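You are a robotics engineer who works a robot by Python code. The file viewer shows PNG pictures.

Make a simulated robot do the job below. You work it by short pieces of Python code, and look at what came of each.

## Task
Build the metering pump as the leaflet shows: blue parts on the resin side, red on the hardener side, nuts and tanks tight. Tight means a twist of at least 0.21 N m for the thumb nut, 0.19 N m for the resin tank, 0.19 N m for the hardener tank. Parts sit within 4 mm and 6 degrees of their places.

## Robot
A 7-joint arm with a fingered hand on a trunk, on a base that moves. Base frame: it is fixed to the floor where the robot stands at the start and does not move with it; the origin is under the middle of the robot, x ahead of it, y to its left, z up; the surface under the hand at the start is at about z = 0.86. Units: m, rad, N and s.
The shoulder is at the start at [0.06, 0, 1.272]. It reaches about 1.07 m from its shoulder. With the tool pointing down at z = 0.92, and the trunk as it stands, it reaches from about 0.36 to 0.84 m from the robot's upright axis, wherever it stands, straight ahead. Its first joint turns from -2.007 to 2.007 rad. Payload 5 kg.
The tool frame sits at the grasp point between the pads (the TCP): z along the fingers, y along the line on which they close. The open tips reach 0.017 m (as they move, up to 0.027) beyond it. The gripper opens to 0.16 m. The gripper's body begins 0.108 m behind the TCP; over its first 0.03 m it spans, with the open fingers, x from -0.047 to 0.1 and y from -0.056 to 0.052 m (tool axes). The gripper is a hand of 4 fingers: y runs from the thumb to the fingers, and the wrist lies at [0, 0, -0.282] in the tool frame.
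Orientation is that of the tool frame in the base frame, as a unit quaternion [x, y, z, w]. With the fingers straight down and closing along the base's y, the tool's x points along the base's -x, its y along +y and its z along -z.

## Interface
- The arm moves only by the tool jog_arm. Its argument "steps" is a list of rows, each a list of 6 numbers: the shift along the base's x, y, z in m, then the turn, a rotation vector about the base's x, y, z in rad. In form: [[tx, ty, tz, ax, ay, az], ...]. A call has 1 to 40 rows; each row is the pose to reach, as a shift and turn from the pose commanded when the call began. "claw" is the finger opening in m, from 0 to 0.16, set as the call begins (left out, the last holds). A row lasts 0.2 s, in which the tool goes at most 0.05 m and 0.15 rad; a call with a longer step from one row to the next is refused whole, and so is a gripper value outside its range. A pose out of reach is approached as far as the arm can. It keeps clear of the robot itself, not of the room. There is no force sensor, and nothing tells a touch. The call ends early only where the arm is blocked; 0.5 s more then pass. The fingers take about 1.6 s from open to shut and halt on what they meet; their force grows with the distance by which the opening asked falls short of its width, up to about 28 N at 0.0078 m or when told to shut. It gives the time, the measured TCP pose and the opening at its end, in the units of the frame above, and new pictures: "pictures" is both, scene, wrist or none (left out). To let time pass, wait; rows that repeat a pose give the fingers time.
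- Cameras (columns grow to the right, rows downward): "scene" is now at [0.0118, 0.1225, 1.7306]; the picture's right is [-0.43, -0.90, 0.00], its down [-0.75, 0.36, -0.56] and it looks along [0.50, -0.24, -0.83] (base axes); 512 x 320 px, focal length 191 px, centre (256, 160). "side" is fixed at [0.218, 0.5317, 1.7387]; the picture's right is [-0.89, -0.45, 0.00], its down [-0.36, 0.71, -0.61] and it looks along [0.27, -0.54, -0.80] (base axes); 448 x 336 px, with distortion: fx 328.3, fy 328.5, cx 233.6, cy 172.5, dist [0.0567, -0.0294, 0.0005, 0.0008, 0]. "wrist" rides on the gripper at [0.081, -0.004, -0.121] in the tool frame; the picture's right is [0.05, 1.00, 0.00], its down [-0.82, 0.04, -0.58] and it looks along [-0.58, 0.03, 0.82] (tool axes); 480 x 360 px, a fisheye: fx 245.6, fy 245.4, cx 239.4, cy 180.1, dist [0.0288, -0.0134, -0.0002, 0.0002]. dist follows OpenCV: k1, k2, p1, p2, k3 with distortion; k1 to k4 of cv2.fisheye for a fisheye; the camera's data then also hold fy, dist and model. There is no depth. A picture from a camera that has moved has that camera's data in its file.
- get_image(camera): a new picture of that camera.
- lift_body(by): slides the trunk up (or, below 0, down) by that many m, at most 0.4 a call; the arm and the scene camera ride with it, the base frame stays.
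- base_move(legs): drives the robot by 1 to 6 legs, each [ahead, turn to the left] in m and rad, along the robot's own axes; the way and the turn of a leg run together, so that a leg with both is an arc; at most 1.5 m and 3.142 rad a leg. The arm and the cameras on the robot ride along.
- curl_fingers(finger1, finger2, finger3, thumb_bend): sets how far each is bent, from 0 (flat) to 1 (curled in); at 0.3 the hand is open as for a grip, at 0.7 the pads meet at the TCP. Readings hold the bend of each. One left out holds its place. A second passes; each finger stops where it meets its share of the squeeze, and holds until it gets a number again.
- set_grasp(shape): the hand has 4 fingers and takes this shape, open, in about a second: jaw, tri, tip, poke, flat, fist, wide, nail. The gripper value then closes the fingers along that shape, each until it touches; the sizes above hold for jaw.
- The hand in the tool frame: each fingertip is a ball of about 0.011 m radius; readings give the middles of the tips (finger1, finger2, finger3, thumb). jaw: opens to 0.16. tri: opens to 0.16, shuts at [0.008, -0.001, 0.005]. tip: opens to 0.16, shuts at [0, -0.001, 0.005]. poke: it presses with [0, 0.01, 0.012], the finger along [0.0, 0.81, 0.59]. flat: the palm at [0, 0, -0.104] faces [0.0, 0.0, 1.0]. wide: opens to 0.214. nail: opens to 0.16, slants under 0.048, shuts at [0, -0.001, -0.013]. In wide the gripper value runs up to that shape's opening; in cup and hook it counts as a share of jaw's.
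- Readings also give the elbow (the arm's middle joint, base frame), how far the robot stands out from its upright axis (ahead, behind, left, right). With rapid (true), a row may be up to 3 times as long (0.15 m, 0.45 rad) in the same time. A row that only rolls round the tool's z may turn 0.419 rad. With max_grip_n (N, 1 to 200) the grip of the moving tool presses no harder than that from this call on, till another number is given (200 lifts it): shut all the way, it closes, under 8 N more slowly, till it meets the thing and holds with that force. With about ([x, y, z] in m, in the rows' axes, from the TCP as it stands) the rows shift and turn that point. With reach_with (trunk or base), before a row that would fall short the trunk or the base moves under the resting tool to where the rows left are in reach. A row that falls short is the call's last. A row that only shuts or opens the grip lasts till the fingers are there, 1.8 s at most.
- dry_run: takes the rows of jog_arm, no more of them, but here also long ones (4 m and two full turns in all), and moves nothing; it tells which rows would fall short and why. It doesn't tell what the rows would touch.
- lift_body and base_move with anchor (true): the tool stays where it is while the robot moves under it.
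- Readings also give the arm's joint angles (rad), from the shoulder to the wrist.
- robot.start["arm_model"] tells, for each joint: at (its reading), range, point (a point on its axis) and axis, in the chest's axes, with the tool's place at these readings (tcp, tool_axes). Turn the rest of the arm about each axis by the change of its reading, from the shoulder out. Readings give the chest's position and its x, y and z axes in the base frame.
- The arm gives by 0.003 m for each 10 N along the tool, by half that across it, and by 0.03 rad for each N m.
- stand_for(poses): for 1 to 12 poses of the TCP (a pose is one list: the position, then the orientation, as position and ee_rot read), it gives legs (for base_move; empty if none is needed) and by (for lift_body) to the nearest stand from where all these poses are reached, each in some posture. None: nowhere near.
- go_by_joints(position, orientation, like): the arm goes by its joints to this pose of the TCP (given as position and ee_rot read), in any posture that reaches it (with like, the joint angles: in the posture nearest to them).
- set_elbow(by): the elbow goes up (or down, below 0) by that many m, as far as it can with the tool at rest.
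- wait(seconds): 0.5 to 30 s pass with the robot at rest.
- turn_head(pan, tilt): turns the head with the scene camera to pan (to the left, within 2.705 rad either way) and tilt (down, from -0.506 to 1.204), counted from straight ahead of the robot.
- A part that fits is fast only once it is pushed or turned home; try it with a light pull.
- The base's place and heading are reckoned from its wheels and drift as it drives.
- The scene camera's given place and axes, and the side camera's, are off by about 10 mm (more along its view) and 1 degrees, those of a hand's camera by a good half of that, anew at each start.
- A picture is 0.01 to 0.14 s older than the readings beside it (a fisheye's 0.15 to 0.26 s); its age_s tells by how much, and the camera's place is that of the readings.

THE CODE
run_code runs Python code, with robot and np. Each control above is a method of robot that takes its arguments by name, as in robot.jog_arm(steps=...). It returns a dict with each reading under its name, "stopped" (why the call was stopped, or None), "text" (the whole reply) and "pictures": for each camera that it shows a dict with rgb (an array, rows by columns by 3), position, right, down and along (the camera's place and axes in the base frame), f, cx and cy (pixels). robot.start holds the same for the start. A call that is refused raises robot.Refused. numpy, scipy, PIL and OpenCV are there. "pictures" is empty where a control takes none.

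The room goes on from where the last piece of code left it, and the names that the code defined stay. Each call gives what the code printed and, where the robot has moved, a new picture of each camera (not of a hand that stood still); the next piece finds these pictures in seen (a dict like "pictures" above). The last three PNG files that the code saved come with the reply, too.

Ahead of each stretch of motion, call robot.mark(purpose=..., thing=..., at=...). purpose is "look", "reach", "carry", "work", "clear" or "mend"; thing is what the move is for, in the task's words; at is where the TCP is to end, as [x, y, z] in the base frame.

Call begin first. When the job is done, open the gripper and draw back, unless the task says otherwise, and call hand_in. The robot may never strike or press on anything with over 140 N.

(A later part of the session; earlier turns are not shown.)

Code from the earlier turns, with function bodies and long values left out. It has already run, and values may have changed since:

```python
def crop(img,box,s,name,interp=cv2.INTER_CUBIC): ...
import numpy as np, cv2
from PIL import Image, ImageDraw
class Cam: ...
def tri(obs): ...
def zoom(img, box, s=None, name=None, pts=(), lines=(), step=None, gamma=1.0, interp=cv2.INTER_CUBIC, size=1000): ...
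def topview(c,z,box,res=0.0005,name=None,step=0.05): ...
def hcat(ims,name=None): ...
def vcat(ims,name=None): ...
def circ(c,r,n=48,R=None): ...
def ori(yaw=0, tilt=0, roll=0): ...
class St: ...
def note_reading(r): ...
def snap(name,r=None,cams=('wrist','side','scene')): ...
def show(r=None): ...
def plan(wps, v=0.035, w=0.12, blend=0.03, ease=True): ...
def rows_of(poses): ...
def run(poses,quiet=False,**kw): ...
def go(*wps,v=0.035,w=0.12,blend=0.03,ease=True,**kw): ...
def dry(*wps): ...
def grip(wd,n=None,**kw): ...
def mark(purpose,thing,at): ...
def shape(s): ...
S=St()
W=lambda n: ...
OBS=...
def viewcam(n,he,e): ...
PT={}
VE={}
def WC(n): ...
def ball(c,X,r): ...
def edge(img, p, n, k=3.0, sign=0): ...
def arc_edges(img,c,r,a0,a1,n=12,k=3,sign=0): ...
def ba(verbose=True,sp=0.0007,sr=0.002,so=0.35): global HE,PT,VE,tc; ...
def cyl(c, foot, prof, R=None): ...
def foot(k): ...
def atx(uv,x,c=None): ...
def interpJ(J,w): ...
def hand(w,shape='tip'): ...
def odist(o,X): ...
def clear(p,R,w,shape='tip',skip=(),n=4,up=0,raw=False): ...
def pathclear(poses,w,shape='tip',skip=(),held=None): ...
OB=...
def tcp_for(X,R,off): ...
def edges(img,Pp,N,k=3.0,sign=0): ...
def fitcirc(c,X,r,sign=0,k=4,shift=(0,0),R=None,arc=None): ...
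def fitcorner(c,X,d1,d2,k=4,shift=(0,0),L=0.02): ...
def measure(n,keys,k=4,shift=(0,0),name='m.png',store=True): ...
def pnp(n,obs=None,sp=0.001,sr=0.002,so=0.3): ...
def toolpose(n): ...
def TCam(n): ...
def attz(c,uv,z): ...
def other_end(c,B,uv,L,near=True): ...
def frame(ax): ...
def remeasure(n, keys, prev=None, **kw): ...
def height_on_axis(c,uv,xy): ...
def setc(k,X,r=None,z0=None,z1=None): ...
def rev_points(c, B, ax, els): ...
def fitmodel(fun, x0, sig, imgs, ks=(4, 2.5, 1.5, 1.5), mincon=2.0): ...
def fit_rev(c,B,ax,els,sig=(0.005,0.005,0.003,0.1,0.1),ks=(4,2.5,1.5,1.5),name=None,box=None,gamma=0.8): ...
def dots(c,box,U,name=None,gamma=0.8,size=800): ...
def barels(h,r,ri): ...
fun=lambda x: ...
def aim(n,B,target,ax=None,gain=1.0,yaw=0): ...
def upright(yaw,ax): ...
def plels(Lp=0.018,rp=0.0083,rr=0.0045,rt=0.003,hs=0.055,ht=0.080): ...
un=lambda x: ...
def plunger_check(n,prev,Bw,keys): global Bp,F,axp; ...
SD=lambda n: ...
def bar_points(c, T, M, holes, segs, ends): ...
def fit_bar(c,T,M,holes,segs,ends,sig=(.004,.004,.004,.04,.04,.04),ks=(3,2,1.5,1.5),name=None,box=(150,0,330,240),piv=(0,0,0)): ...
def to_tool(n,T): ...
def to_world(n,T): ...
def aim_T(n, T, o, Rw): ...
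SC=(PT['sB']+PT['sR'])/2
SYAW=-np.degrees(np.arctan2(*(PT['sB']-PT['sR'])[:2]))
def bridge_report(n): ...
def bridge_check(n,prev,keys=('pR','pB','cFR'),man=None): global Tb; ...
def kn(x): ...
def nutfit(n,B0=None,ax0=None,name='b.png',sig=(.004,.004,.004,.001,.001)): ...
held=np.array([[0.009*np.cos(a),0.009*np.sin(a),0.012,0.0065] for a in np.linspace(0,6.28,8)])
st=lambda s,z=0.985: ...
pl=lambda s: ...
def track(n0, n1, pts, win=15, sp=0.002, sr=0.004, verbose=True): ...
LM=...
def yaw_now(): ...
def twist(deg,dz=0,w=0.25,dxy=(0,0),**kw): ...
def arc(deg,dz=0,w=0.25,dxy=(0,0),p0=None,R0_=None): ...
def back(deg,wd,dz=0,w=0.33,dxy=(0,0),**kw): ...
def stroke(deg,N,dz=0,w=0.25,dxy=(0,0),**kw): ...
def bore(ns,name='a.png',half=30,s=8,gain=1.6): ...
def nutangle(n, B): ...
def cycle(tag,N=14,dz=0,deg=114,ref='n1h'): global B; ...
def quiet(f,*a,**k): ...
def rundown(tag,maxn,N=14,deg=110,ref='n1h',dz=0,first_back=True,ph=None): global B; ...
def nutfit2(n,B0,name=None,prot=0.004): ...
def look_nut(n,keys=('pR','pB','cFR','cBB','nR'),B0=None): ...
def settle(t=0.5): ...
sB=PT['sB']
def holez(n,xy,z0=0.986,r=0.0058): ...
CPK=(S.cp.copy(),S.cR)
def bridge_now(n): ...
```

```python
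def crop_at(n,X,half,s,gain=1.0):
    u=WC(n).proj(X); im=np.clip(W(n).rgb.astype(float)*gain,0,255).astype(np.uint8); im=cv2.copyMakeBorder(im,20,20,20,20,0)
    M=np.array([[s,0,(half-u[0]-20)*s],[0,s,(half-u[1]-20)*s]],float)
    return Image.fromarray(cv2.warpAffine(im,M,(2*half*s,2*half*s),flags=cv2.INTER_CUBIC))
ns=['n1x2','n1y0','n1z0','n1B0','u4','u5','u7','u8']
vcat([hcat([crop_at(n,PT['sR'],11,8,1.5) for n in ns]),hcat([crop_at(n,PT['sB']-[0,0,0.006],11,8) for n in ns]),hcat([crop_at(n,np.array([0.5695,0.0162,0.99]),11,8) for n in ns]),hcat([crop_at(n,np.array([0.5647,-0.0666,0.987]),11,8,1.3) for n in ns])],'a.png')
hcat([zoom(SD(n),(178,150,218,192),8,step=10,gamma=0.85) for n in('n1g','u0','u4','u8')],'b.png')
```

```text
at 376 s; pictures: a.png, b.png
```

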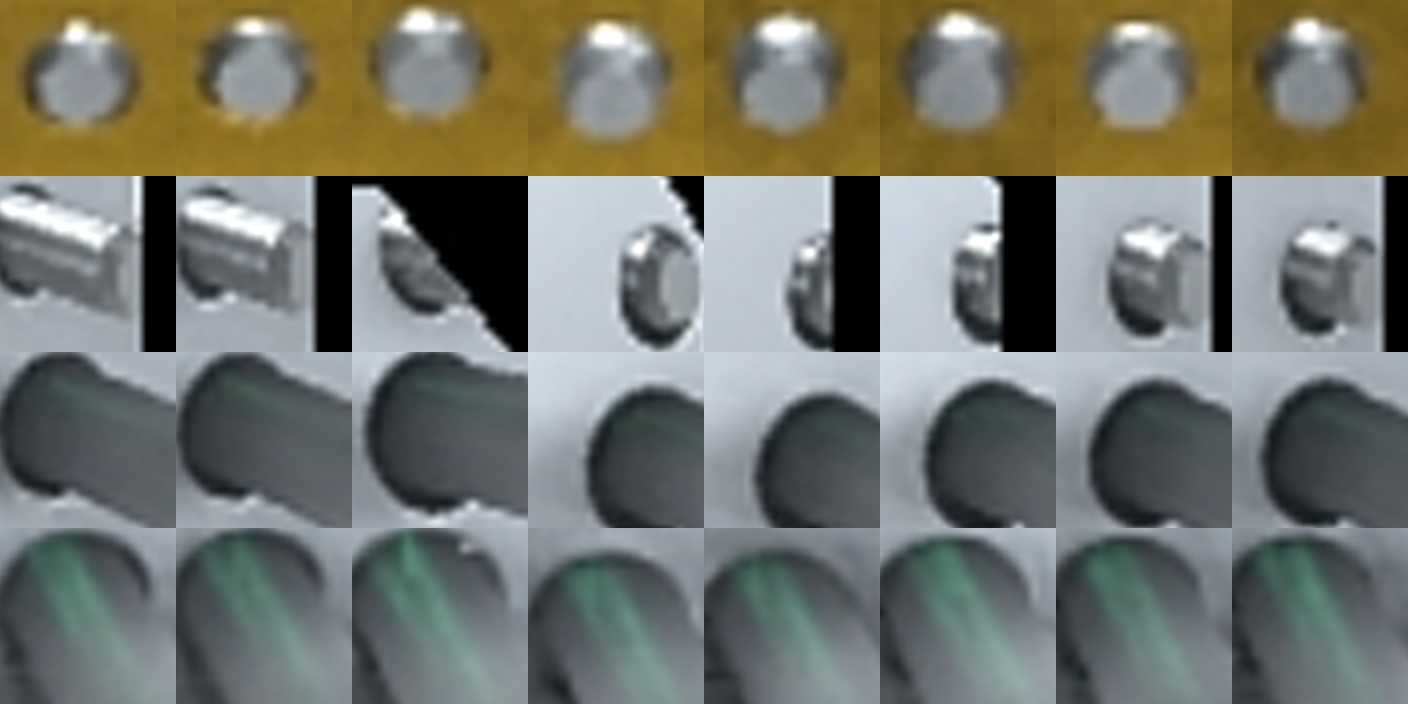

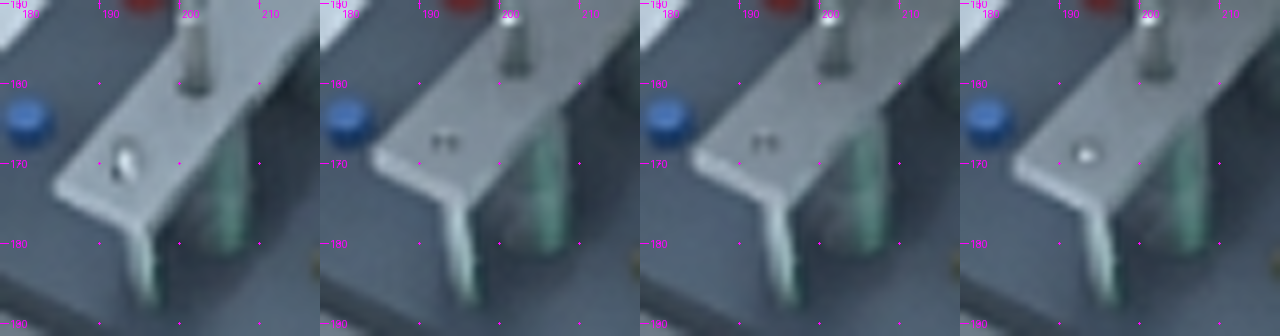

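```python
def prot(n,X=None,ret=False):
    # height of the stud's end over the nut's top, from the length of the grey blob in the yellow face
    t=TCam(n); im=t.rgb.astype(float); sub=im[150:200,222:260]; yl=(sub[...,0]-sub[...,2])/(sub.sum(2)/3+5)
    m=(yl<0.35).astype(np.uint8); k,lab,stt,cen=cv2.connectedComponentsWithStats(m)
    cand=[i for i in range(1,k) if 60<stt[i,4]<260 and stt[i,0]>0 and stt[i,1]>0 and stt[i,0]+stt[i,2]<38 and stt[i,1]+stt[i,3]<50]
    if not cand: return None
    i=cand[0]; cx,cy=cen[i]+[222,150]
    ys=np.arange(cy-12,cy+12,0.1); xs=cx+np.linspace(-2,2,9); G=np.meshgrid(xs,ys)
    Y=cv2.remap((im[...,0]-im[...,2]).astype(np.float32),G[0].astype(np.float32),G[1].astype(np.float32),cv2.INTER_CUBIC).mean(1)
    top,bot,mid=Y[:15].mean(),Y[-15:].mean(),Y[90:150].mean()
    a=ys[np.argmax(Y<(top+mid)/2)]; b=ys[::-1][np.argmax(Y[::-1]<(bot+mid)/2)]
    return round(b-a,2)
print({n:prot(n) for n in ['n1w','n1x1','n1x2','n1y0','n1y1','n1z0','n1A0','n1A1','n1B0','n1C','n1F','n1J','u1','u2','u3','u4','u5','u6','u7','u8']})
```

```text
{'n1w': np.float64(11.8), 'n1x1': np.float64(11.7), 'n1x2': np.float64(12.0), 'n1y0': np.float64(11.8), 'n1y1': np.float64(12.6), 'n1z0': np.float64(13.0), 'n1A0': np.float64(13.1), 'n1A1': np.float64(13.8), 'n1B0': np.float64(14.0), 'n1C': np.float64(14.0), 'n1F': np.float64(14.3), 'n1J': np.float64(14.3), 'u1': np.float64(13.8), 'u2': np.float64(14.0), 'u3': np.float64(14.2), 'u4': np.float64(14.1), 'u5': np.float64(14.1), 'u6': np.float64(13.7), 'u7': np.float64(12.8), 'u8': np.float64(12.8)}
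at 376 s; pictures: none, as the robot has not moved
```

```python
for n,dz in(('u9',-0.0006),('u10',0.0)):
    back(-113,0.042,dz,w=0.36,quiet=True); stroke(113,16,0.0003,w=0.3,quiet=True); bridge_now(n); print('   blob',prot(n))
ns=['n1x2','n1y0','u8','u9','u10']
vcat([hcat([crop_at(n,PT['sR'],11,10,1.5) for n in ns]),hcat([crop_at(n,PT['sB']-[0,0,0.006],11,10) for n in ns]),hcat([crop_at(n,np.array([0.5695,0.0162,0.99]),11,10) for n in ns])],'a.png')
```

```text
u9 tcp [ 0.5619 -0.115   1.0048] B [-0.5  0.8  9.7] phase 2.8 20.4 bridge at B plunger 0.9918 R 0.9830 err [-0.7 -1.5 -0.1] w 0.0248
   blob 12.5
u10 tcp [ 0.5613 -0.1145  1.0056] B [-2.1  0.8 11.8] phase 11.6 11.5 bridge at B plunger 0.9896 R 0.9833 err [-0.7 -0.1 -1. ] w 0.0243
   blob 12.1
at 389 s; pictures: scene, wrist, side, a.png
```

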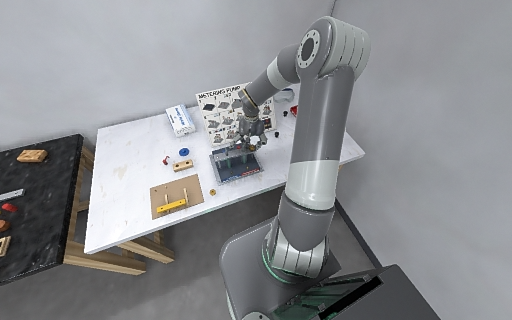

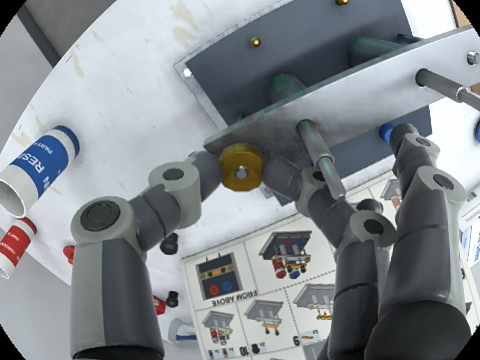

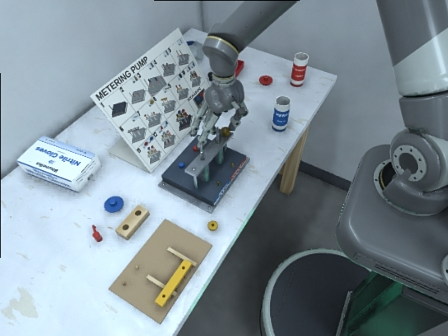

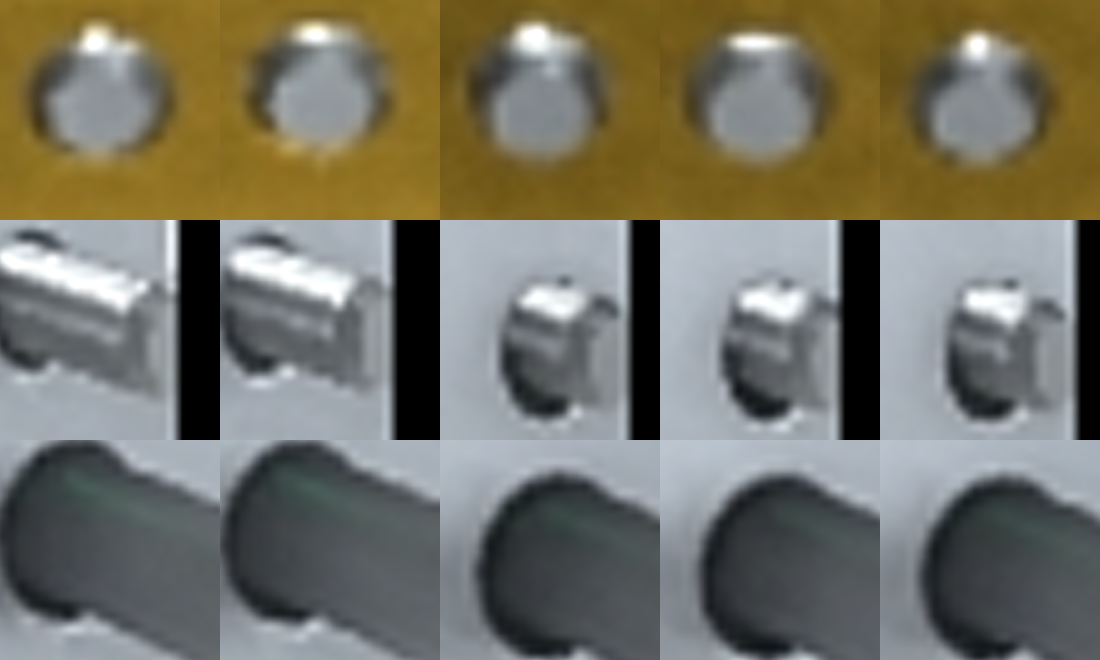

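```python
OB['bridge']=('b',SC[0],SC[1],0.0197,0.105,SYAW,0.974,0.992); OB['nutR']=('c',PT['sR'][0],PT['sR'][1],0.015,0.985,0.999)
Rn_=ori(SYAW-90); pm=np.array([0.5712,0.040,0.9925]); tg=pm+[-0.002,0,0]
wps=[(S.cp+[0,0,0.085],S.cR),((0.568,0.0,1.095),ori(-85)),(tg+[0,0,0.085],Rn_),(tg,Rn_)]
poses=[(S.cp.copy(),S.cR)]+plan(wps,v=0.03,w=0.14,blend=0.012)
print(pathclear(poses[2:],0.056,'tip',skip=('table',)))
mark('mend','bridge',tg)
run(poses,claw=0.056); settle()
snap('g0'); measure('g0',['pR','pB','cFR','cBR','nR','nB'],k=4,name=None); pnp('g0')
zoom(W('g0'),(130,60,370,260),5,'a.png',gamma=0.8)
```

```text
bridge/f2_tip@14 4 plR/f2_tip@0 11 plRt/f2_tip@0 12 barB/f2_tip@14 18 nutR/f2_tip@0 25 of 15 rows
t=394.0 stop None p [0.568  0.0421 0.9914] err mm [-1.2  2.1 -1.1] rot err mrad [ 2.9  2.7 -0.3] w 0.0561 bend [0.02, 0.56, 0.01, 0.56]
   tips [[0.0302, 0.1243, -0.0152], [0.0002, 0.0387, 0.0056], [-0.0305, 0.1251, -0.0149], [0.0001, -0.0406, 0.0034]] J [0.265, 0.635, 0.422, 1.929, -0.602, 0.77, 0.265] chest [0.0004, 0.0002, 1.2716]
pR [317.9 218.1] d [ 0.2 -0.1] r 0.0078 res 0.10 con 20
pB [337.5 154.1] d [0.8 0.7] r 0.0079 res 0.21 con 17
cFR [185.2 242.8] d [ 0.3 -0.2] r 0.0000 res 0.15 con 70
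cBR [328. 245.] d [0.4 0.1] r 0.0000 res 0.12 con 86
nR [191.4 216.2] d [-0.3 -0.2] r 0.0022 res 0.09 con 28
nB [185.5 148.5] d [ 0.4 -0.4] r 0.0018 res 0.11 con 40
pnp g0 e [-0.3 -0.2 -0.3 -0.9  1.6  1.5] sd [0.3 0.3 0.4 1.7 1.7 1.4] res {'pR': [0.1, 0.2], 'pB': [-0.2, -0.6], 'cFR': [-0.2, 0.1], 'cBR': [-0.2, 0.1], 'nR': [0.5, 0.1], 'nB': [-0.0, 0.2]}
  true tcp [0.566  0.0403 0.9912] true-cmd mm [-3.2  0.3 -1.3] rot mrad [2.  2.1 3. ]
at 394 s; pictures: scene, wrist, side, a.png
```

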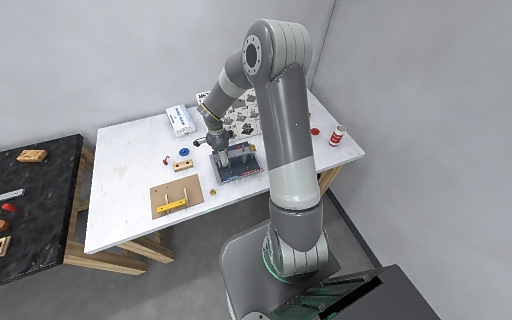

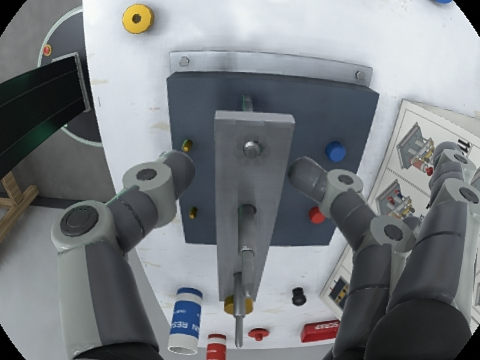

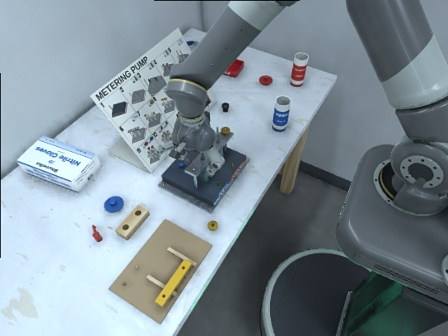

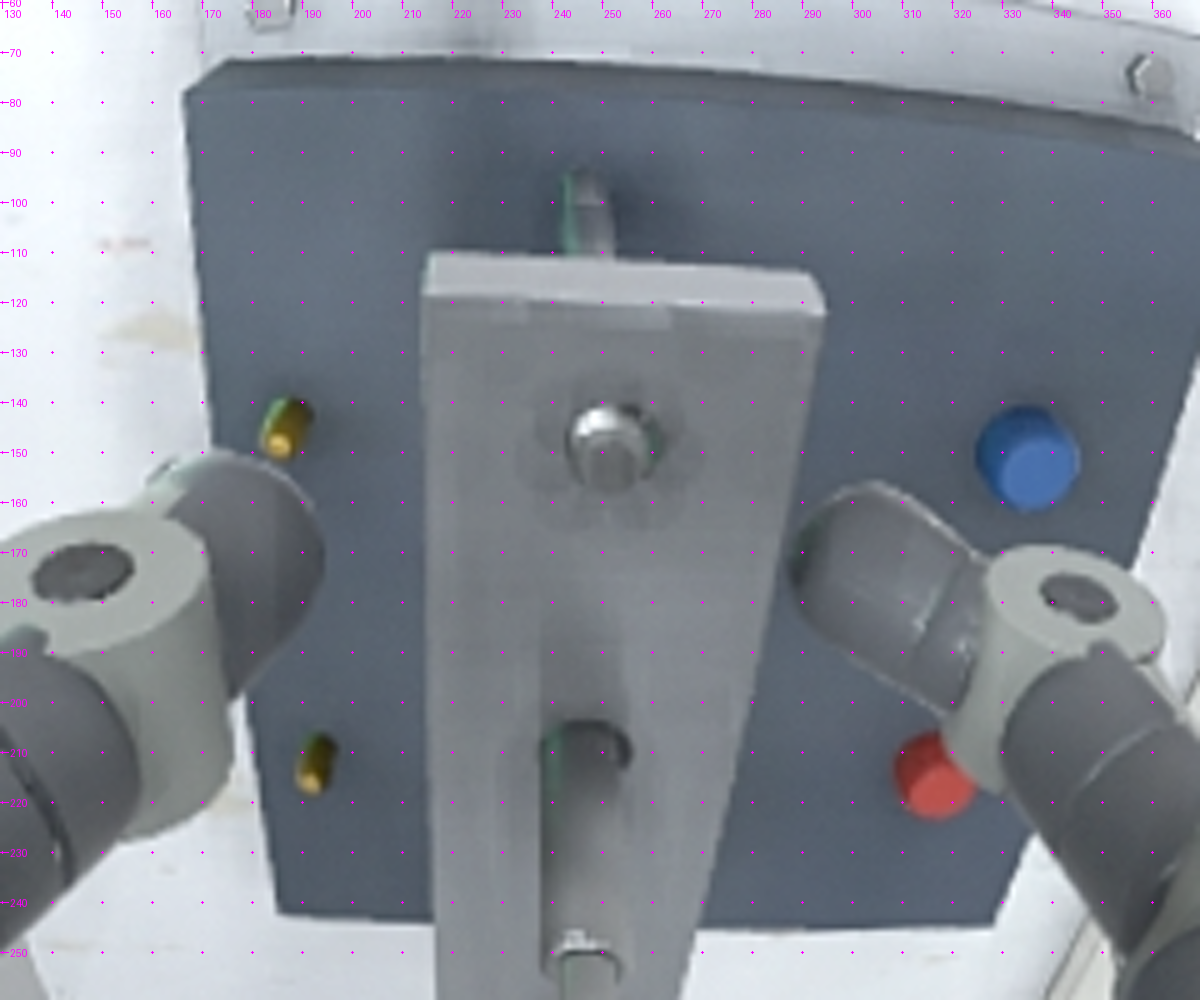

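```python
go((S.cp+S.cR.apply([0,-0.004,0]),S.cR),v=0.0007,ease=False); settle()
snap('g1'); zoom(W('g1'),(130,60,370,260),5,'a.png',gamma=0.8)
```

```text
t=396.0 stop None p [0.5641 0.0406 0.9926] err mm [-1.1  0.4  0.1] rot err mrad [ 5.7 -0.2 -0.3] w 0.0561 bend [0.02, 0.56, 0.01, 0.56]
   tips [[0.0302, 0.1243, -0.0152], [0.0002, 0.0387, 0.0056], [-0.0305, 0.1251, -0.0149], [0.0001, -0.0406, 0.0034]] J [0.265, 0.63, 0.421, 1.941, -0.599, 0.759, 0.271] chest [0.0004, 0.0001, 1.2716]
at 397 s; pictures: scene, wrist, side, a.png
```

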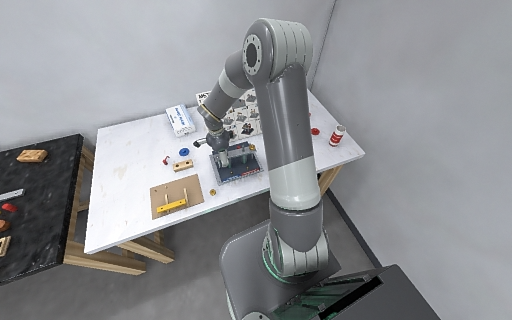

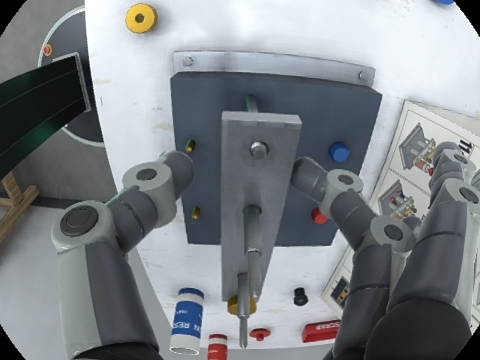

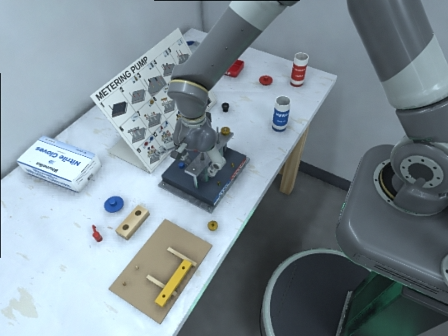

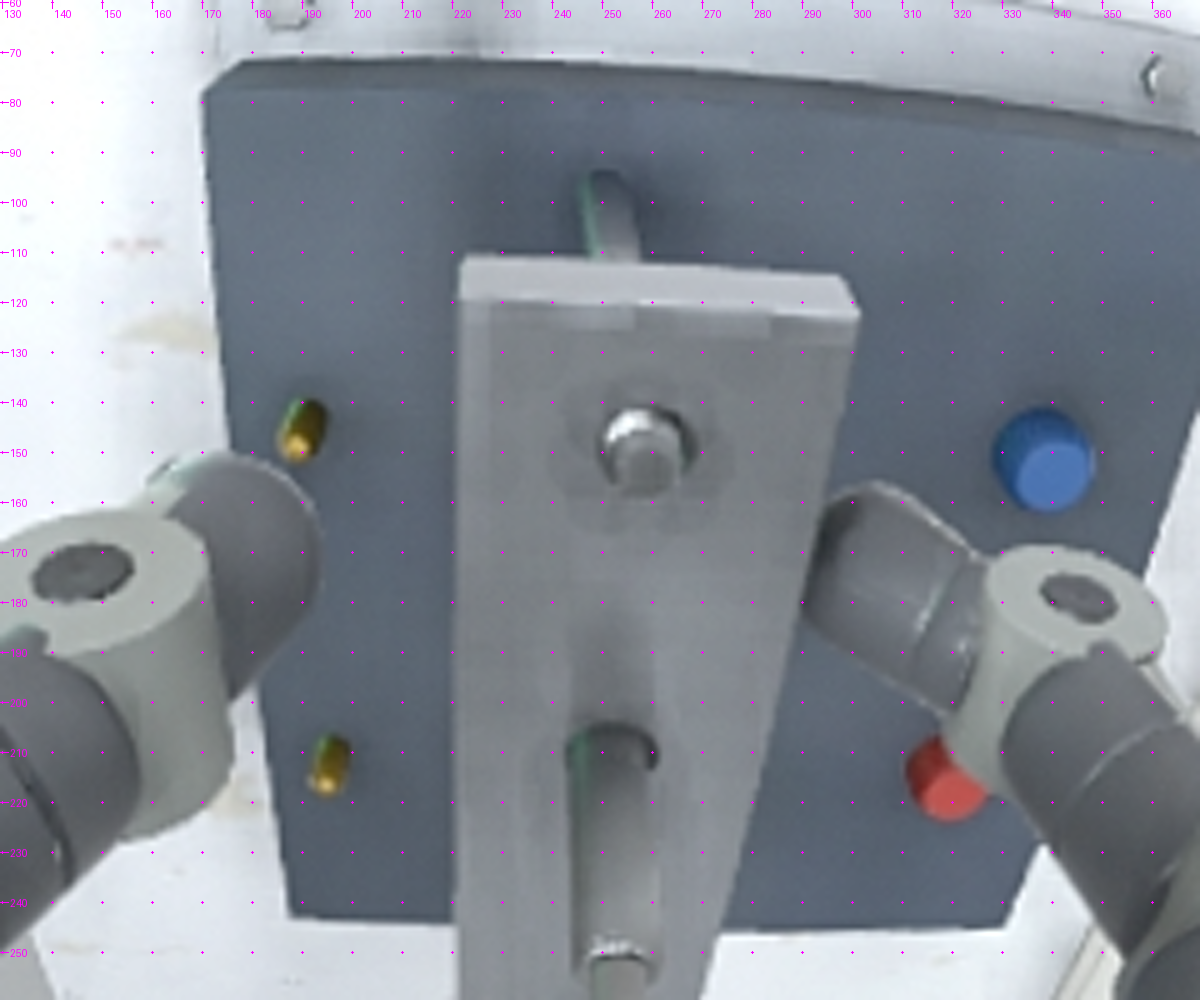

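```python
go((S.cp+S.cR.apply([0,-0.002,0]),S.cR),v=0.0005,ease=False); settle()
snap('g2'); zoom(W('g2'),(130,60,370,260),5,'a.png',gamma=0.8)
```

```text
t=397.6 stop None p [0.5622 0.0419 0.9914] err mm [-1.   1.5 -1.1] rot err mrad [ 5.7 -0.2 -0.3] w 0.0565 bend [0.02, 0.56, 0.01, 0.56]
   tips [[0.0302, 0.1243, -0.0152], [0.0002, 0.0387, 0.0056], [-0.0305, 0.1251, -0.0149], [0.0001, -0.0406, 0.0034]] J [0.267, 0.627, 0.422, 1.948, -0.599, 0.756, 0.272] chest [0.0004, 0.0001, 1.2716]
at 398 s; pictures: scene, wrist, side, a.png
```

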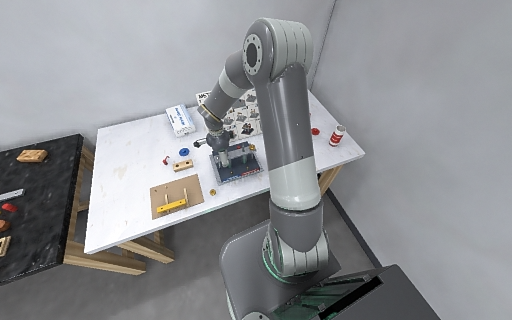

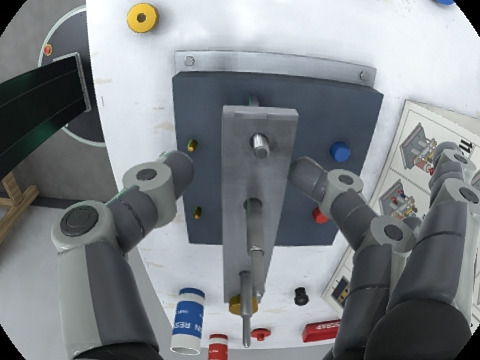

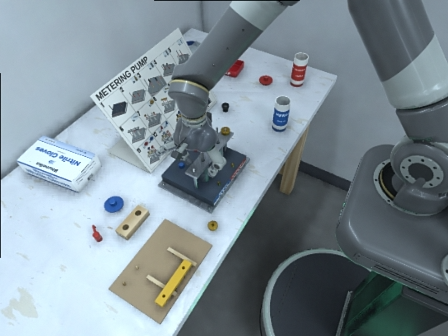

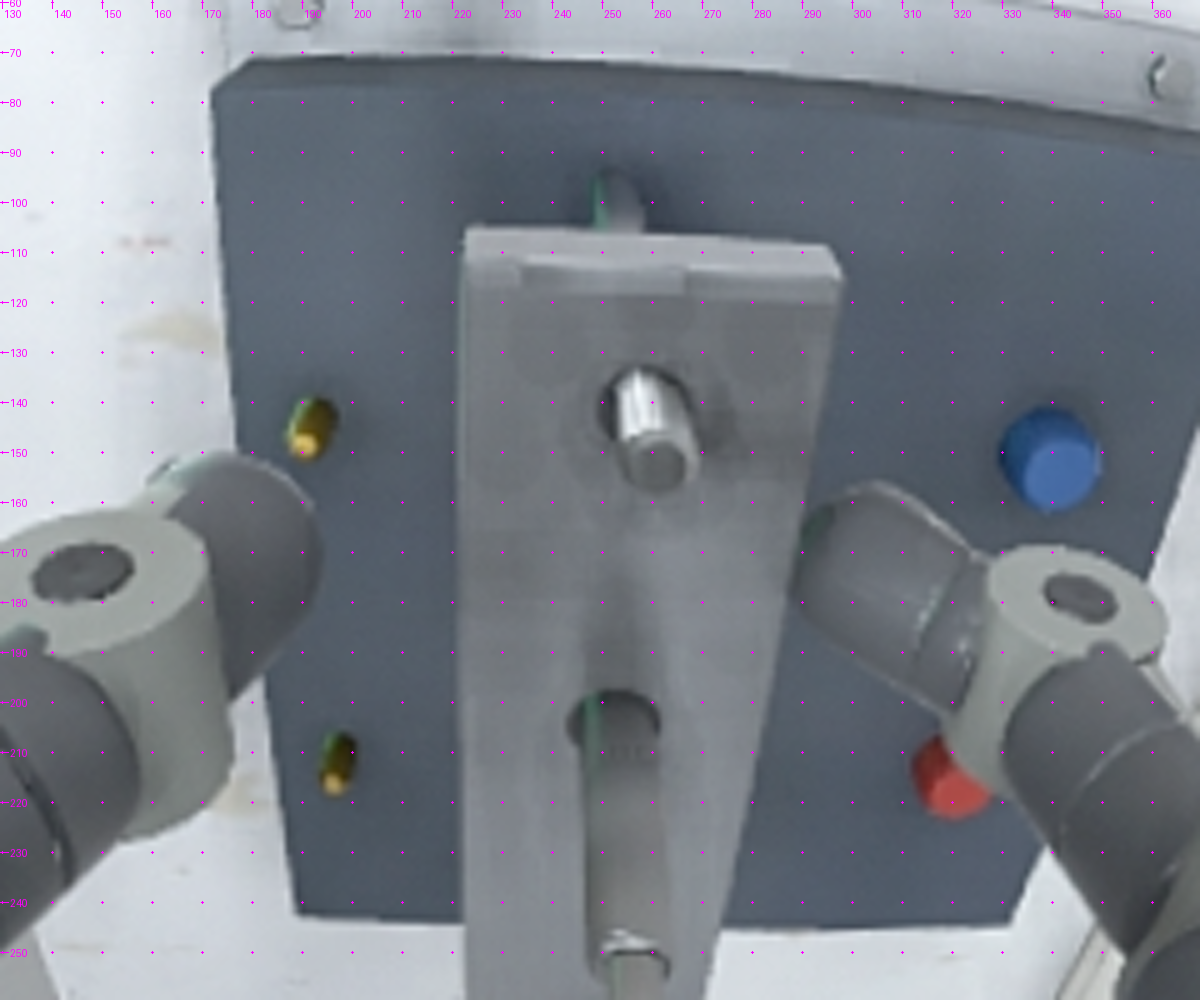

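```python
VE['g2']=VE['g0'].copy(); measure('g2',['pR','pB','cFR','cBR','nR','nB','cFB','cBB'],k=3,name=None); pnp('g2')
c=WC('g2')
print('stud top',height_on_axis(c,(260.6,152.6),PT['sB']))
print('hole at stud',height_on_axis(c,(258.3,141.0),PT['sB']))
print('hole at plunger',holez('g2',(0.5695,0.0162))[0])
for z in(0.984,0.985,0.986,0.987):
    a=c.atz((221.6,111.5),z); b=c.atz((297.6,115.5),z); print(z,a,b,'width %.4f'%np.linalg.norm(a-b))
hcat([zoom(SD(n),(178,150,218,192),8,step=10,gamma=0.85) for n in('n1g','g1','g2')],'b.png')
```

```text
pR [321.3 218.7] d [-0.3  0.7] r 0.0071 res 0.30 con 19
pB [341.8 154.4] d [0.5 1.1] r 0.0077 res 0.13 con 17
cFR [188.7 243. ] d [ 0.6 -0.1] r 0.0000 res 0.06 con 64
cBR [331.2 244.9] d [ 0.3 -0. ] r 0.0000 res 0.16 con 81
nR [196.2 216.4] d [0.6 0. ] r 0.0020 res 0.22 con 33
nB [190.4 148.5] d [0.5 0. ] r 0.0020 res 0.05 con 41
cFB [171.3  77.6] d [0.9 0.7] r 0.0000 res 0.14 con 41
cBB [384.3  90.8] d [ 1.2 -2.6] r 0.0000 res 0.26 con 66
pnp g2 e [-0.7  0.1 -0.4 -1.5  3.1  1.1] sd [0.3 0.3 0.3 1.7 2.  1.2] res {'pR': [0.7, -0.5], 'pB': [0.0, -0.8], 'cFR': [-0.1, 0.2], 'cBR': [0.1, 0.2], 'nR': [-0.0, 0.1], 'nB': [0.1, 0.2], 'cFB': [-0.3, -0.5], 'cBB': [-0.7, 3.0]}
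  true tcp [0.5615 0.0402 0.991 ] true-cmd mm [-1.7 -0.1 -1.5] rot mrad [3.2 3.7 1. ]
stud top (array([0.5725, 0.0623, 0.9995]), array([0.0377, 0.0056]))
hole at stud (array([0.5722, 0.0623, 0.9863]), array([-0.3019, -0.043 ]))
hole at plunger 0.9849493172327579
0.984 [0.553  0.0787 0.984 ] [0.5931 0.0763 0.984 ] width 0.0402
0.985 [0.5531 0.0791 0.985 ] [0.5929 0.0767 0.985 ] width 0.0399
0.986 [0.5532 0.0794 0.986 ] [0.5926 0.077  0.986 ] width 0.0395
0.987 [0.5533 0.0798 0.987 ] [0.5924 0.0774 0.987 ] width 0.0392
at 398 s; pictures: b.png
```

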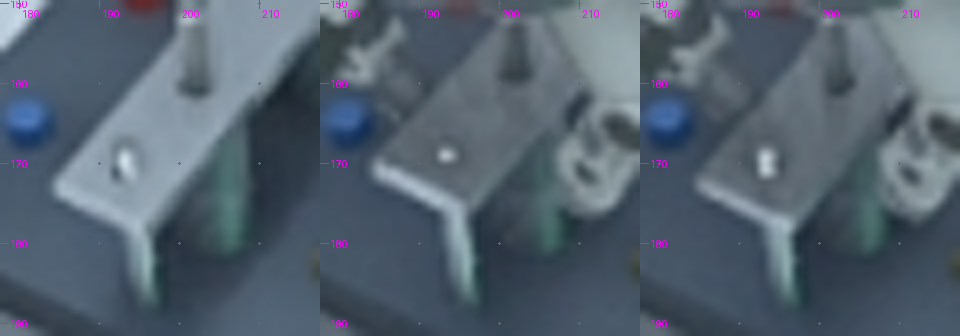

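```python
OB['bridge']=('b',SC[0],SC[1],0.0197,0.105,SYAW,0.974,0.986)
Rk=ori(-78); pk=CPK[0]
print(clear(pk,Rk,0.044,'tip',skip=('table',),n=4))
wps=[(S.cp+[0.004,0,0.012],S.cR),(S.cp+[0.004,0.002,0.085],S.cR),((0.50,0.125,1.06),ori(-82)),(pk+[0,0,0.10],Rk),(pk+[0,0,0.012],Rk)]
poses=plan(wps,v=0.03,w=0.12,blend=0.012)
print(pathclear(poses[1:],0.05,'tip',skip=('table',)))
mark('reach','thumb nut',pk)
run(poses[:5],quiet=True) if False else None
run(poses,claw=0.056); grip(0.044,quiet=True); settle()
snap('n3g'); t=TCam('n3g'); d=t.ray((241,162)); B,ax=nutfit('n3g',t.pos+d*((0.018-t.pos[2])/d[2]),None,name='a.png'); print(nutangle('n3g',B))
```

```text
nut2/f2_tip 6 card/f1_tip 15 bridge/f3 32 base/f2_tip 39
nut2/f2_tip@13 13 bridge/f2_tip@0 18 plB/f2_tip@0 22 plBt/f2_tip@0 24 studB/f2_tip@0 24 of 14 rows
t=401.6 stop None p [0.4725 0.1406 0.8903] err mm [-2.5  0.6 -1.5] rot err mrad [-2.1  6.9 -4.1] w 0.0565 bend [0.02, 0.56, 0.01, 0.56]
   tips [[0.0302, 0.1243, -0.0152], [0.0002, 0.0387, 0.0056], [-0.0305, 0.1251, -0.0149], [0.0001, -0.0406, 0.0034]] J [-0.045, 0.75, 0.312, 2.124, -0.738, 0.419, 0.569] chest [0.0004, 0.0001, 1.2726]
fit B [0.0009 0.001  0.017 ] ax [-0.0009 -0.0044 -1.    ] sd [0.3 0.1 0.5 1.  1. ] res 0.40
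(np.float64(11.5), np.float64(0.2), 0.15)
at 403 s; pictures: scene, wrist, side, a.png
```

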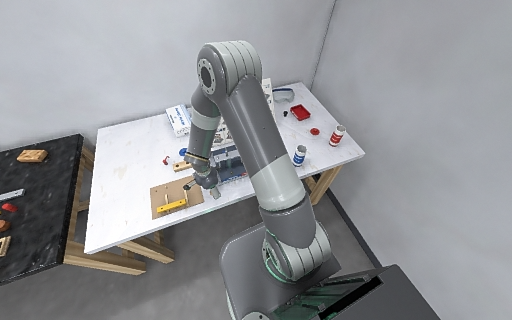

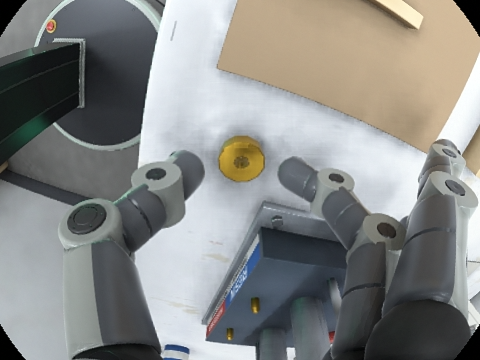

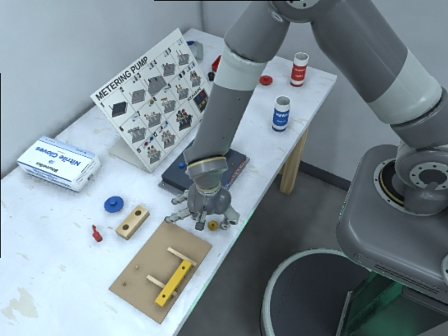

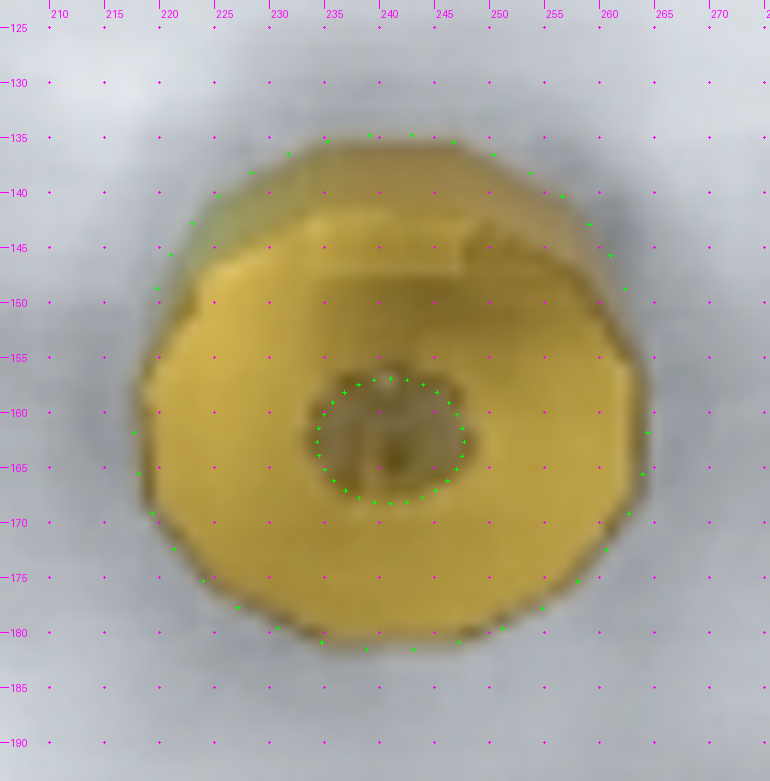

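```python
go((S.cp+S.cR.apply([0.0008,0.0007,0.0108]),S.cR),v=0.005,quiet=True)
grip(0.0,14); snap('n3e'); B,ax=nutfit('n3e',[0,0,0.006],None,name=None,sig=(.004,.004,.004,.03,.03))
ok=abs(B[0])<0.0022 and B[2]<0.0075 and 0.0235<S.r['width']<0.0285
zoom(W('n3e'),(150,120,330,230),5,'b.png',pts=[(241,173)])
if ok:
    OB.pop('nut2',None); Rp=ori(-39); tgt=np.array([0.5729,0.0637,1.0240])
    wps=[(S.cp+[0,0,0.016],S.cR)]; poses=plan(wps,v=0.008,ease=False)
    cp0,cR0=S.cp.copy(),S.cR; S.cp=poses[-1][0]
    poses+=plan([(S.cp+[0,0,0.10],S.cR),((0.53,0.105,1.06),ori(-55)),(tgt+[0,0.002,0.03],Rp),(tgt,Rp)],v=0.028,w=0.12,blend=0.015); S.cp=cp0
    print(pathclear(poses,0.026,'tip',skip=('table',),held=held))
    mark('carry','thumb nut',tgt); run(poses); settle()
    snap('n3h'); c=WC('n3h')
    zoom(c,(100,20,380,260),4,'a.png',step=20,pts=[c.proj(PT[k]) for k in('pR','pB','cBR','cBB','cFR','cFB','sB','sR','nR','nB')])
    B2,ax2=nutfit('n3h',B,ax,sig=(.004,.004,.004,.08,.08),name=None)
```

```text
t=406.3 stop None p [0.4738 0.1432 0.8792] err mm [-1.7  2.3 -1.8] rot err mrad [-1.8  4.1 -4.1] w 0.0255 bend [0.15, 0.64, 0.13, 0.64]
   tips [[0.0296, 0.1092, -0.0028], [0.0001, 0.0223, 0.006], [-0.0305, 0.112, -0.004], [0.0002, -0.0235, 0.0044]] J [-0.066, 0.777, 0.293, 2.112, -0.742, 0.398, 0.588] chest [0.0006, 0.0001, 1.2726]
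fit B [-0.0016  0.0011  0.0068] ax [-0.0079  0.0002 -1.    ] sd [ 0.3  0.2  0.6 18.1 21.8] res 0.36
studB/held@14 6 plBt/th@14 10 plB/th_tip@14 11 bridge/held@14 20 card/f1_tip@0 24 of 15 rows
t=409.8 stop None p [0.5706 0.0651 1.0222] err mm [-2.3  1.4 -1.8] rot err mrad [-1.2  2.6 -4.6] w 0.0253 bend [0.27, 0.64, 0.27, 0.64]
   tips [[0.0305, 0.095, 0.0052], [0.0001, 0.0228, 0.0051], [-0.0299, 0.0943, 0.0051], [0.0002, -0.0235, 0.0044]] J [0.375, 0.641, 0.628, 1.904, -0.766, 0.901, -0.572] chest [0.0005, 0.0002, 1.2728]
fit B [-0.0009  0.0015  0.0071] ax [-0.0159 -0.0071 -0.9998] sd [ 0.3  0.1  0.5 14.1 15.7] res 0.16
at 410 s; pictures: scene, wrist, side, b.png, a.png
```

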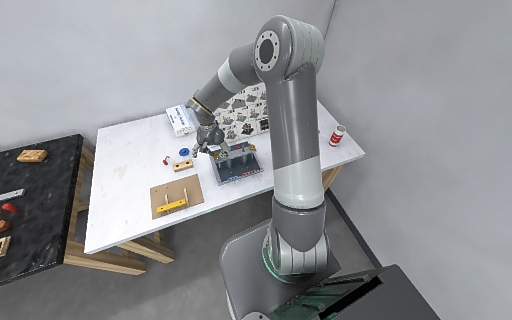

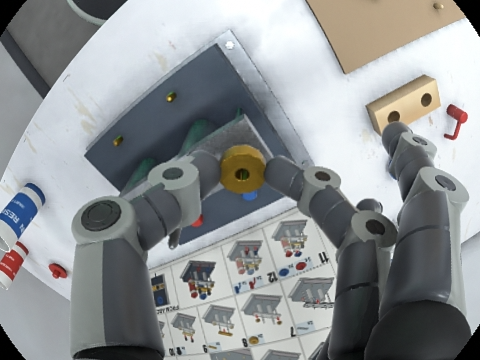

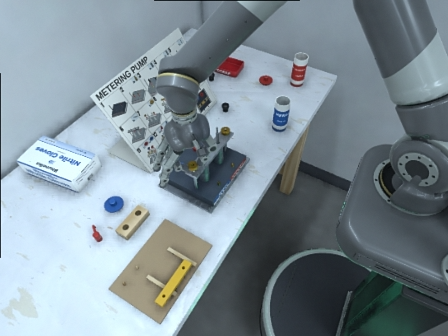

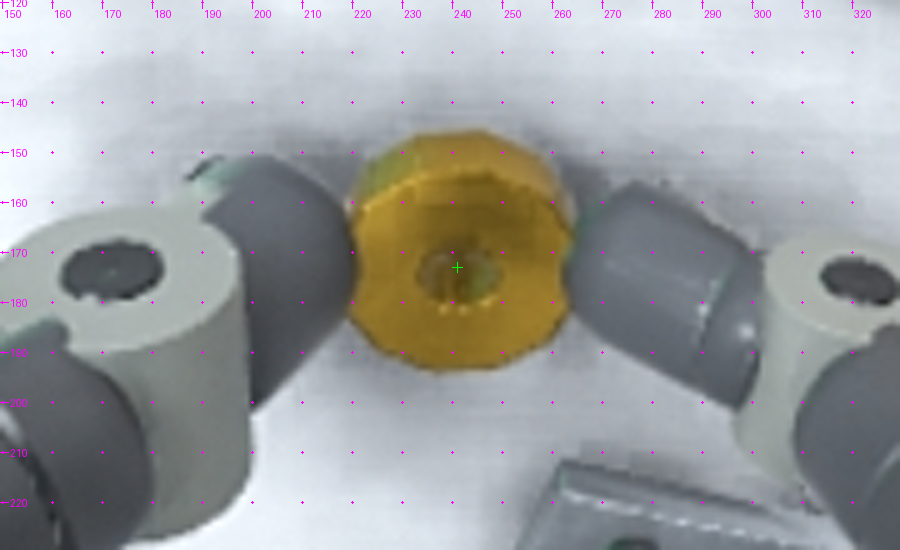

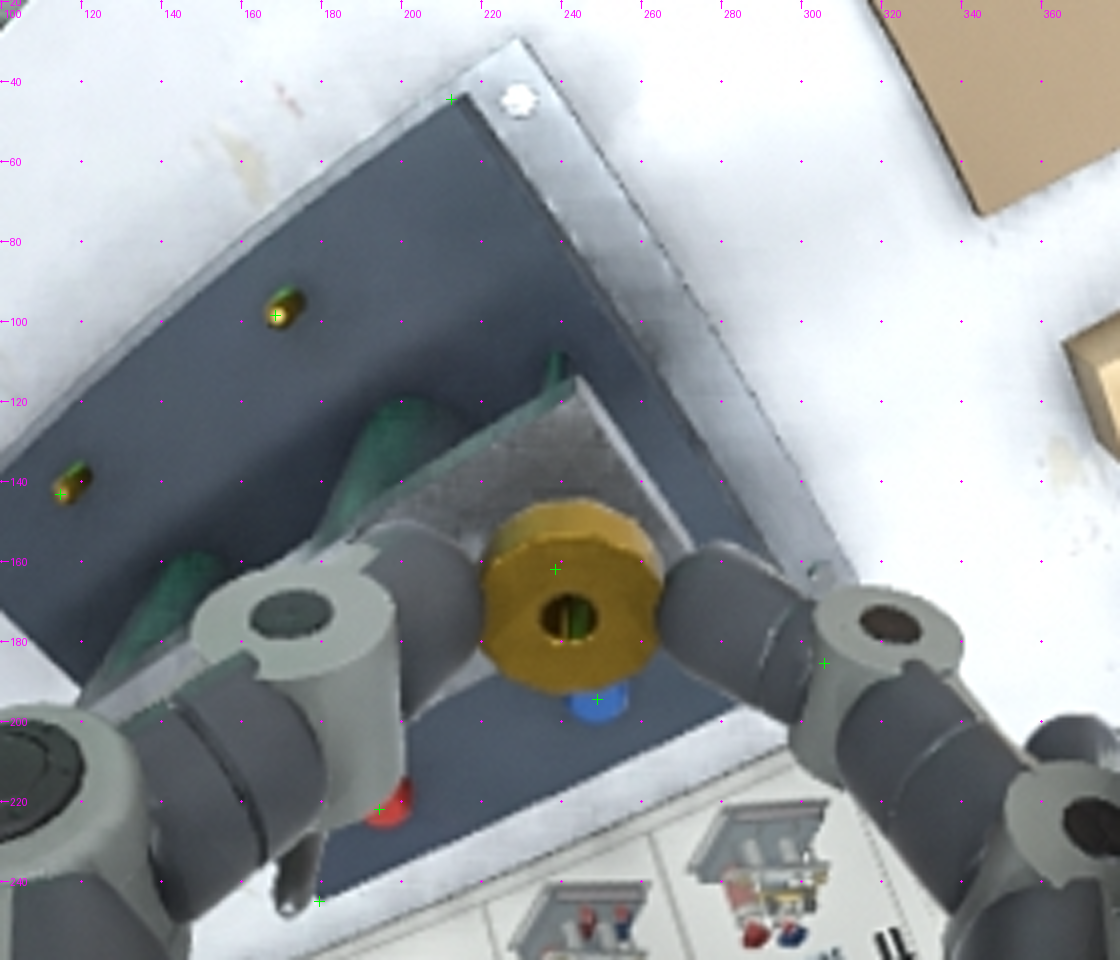

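```python
B=np.array([-0.0009,0.0014,0.0068])
measure('n3h',['cFR','cBR','nB','nR'],k=3); OBS['n3h']['kB']=(345.3,73.6); pnp('n3h')
p,R=toolpose('n3h'); print('nut top world',p+R.apply(B),'stud',sB)
c=WC('n3h'); 
bc=[np.array([0.5531,0.0791,0.985]),np.array([0.5531,0.0791,0.973]),np.array([0.5929,0.0767,0.985])]
zoom(c,(200,100,290,200),9,'a.png',pts=[c.proj(x) for x in bc],lines=st(sB),gamma=0.7)
```

```text
cFR [ 83. 155.] d [0.5 0. ] r 0.0000 res 0.03 con 75
cBR [174.1 247.2] d [-5.4  2.3] r 0.0000 res 0.49 con 49
nB [169.   98.5] d [ 0.4 -0.1] r 0.0016 res 0.14 con 68
nR [115.2 142.8] d [ 0.4 -0.4] r 0.0017 res 0.09 con 26
pnp n3h e [ 0.3 -0.6  0.   2.1  2.2 -0.4] sd [0.3 0.4 0.4 1.8 2.1 1.4] res {'cFR': [-0.4, -0.0], 'cBR': [5.5, -2.1], 'nB': [-0.2, -0.2], 'nR': [-0.3, 0.3], 'kB': [0.1, 0.7]}
  true tcp [0.5717 0.0635 1.0226] true-cmd mm [-1.2 -0.2 -1.4] rot mrad [ 1.   5.9 -3.8]
nut top world [0.5733 0.064  1.0158] stud [0.5725 0.0623 1.    ]
at 410 s; pictures: m.png, a.png
```

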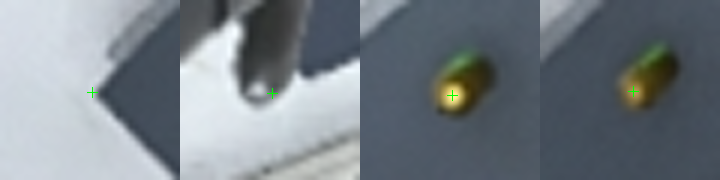

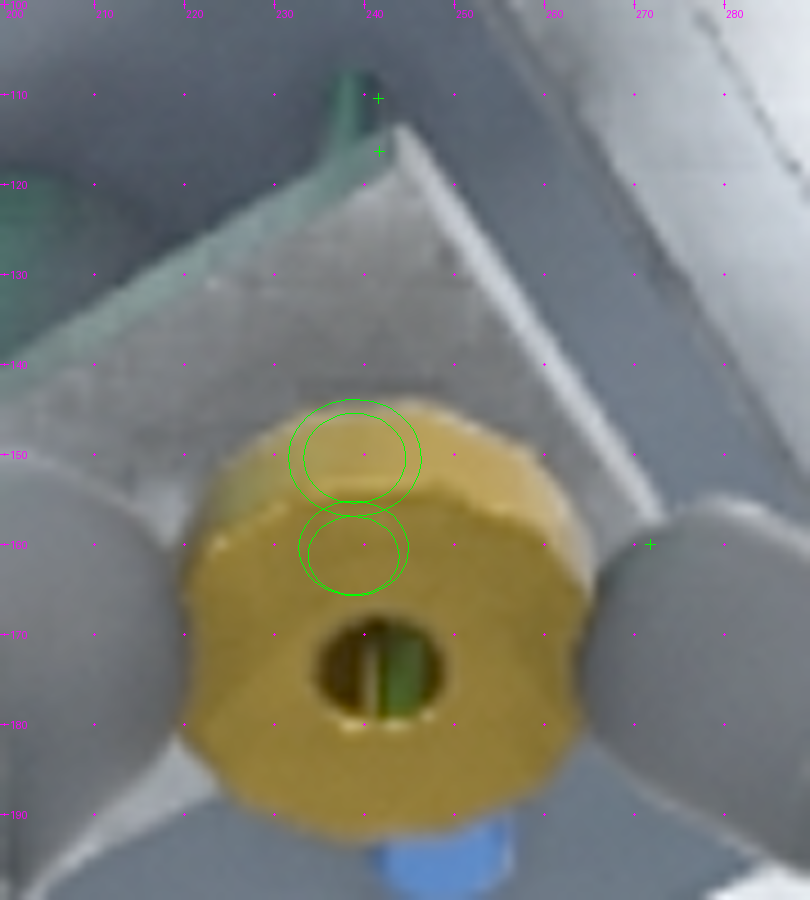

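```python
OBS['n3h']['cBR']=(179.3,245.3)
uv,r,res,con=fitcirc(c,PT['pB'],0.0079,0,2,arc=(0,1,0.2)); print(uv,r,c.proj(PT['pB'])); OBS['n3h']['pB']=tuple(uv)
pnp('n3h'); c=WC('n3h')
p,R=toolpose('n3h'); print('nut top world',p+R.apply(B),'stud',sB)
print(tri([(WC('g2'),(221.6,111.5)),(c,(243.4,118.7))]), tri([(WC('g2'),(222.6,104.7)),(c,(243.9,113.0))]))
print('stud foot',c.proj([sB[0],sB[1],0.8989]),c.proj([sB[0],sB[1],0.94]))
a=zoom(c,(228,100,256,128),18,gamma=0.6,lines=cyl(c,[sB[0],sB[1],0],[(0.8989,0.0045),(0.92,0.0045)]))
b=zoom(WC('g2'),(212,95,240,123),18,gamma=0.8)
hcat([a,b],'a.png')
```

```text
[249.2627 194.3436] 0.008456594343349251 [249.1926 194.508 ]
pnp n3h e [ 0.2 -0.5  0.2  0.9  0.9 -1.2] sd [0.3 0.3 0.4 1.6 1.8 1.2] res {'cFR': [-0.3, -0.1], 'cBR': [0.4, -0.4], 'nB': [-0.1, -0.2], 'nR': [-0.1, 0.3], 'kB': [0.1, 0.5], 'pB': [0.0, -0.1]}
  true tcp [0.5716 0.0636 1.0228] true-cmd mm [-1.3 -0.1 -1.2] rot mrad [-0.2  4.7 -4.6]
nut top world [0.5731 0.0641 1.016 ] stud [0.5725 0.0623 1.    ]
(array([0.5535, 0.0804, 0.9894]), [[0.1, 0.4], [0.3, -0.5]]) (array([0.5534, 0.081 , 0.9799]), [[0.1, 0.3], [0.3, -0.4]])
stud foot [239.5208 110.6851] [239.3196 126.0589]
at 410 s; pictures: a.png
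```

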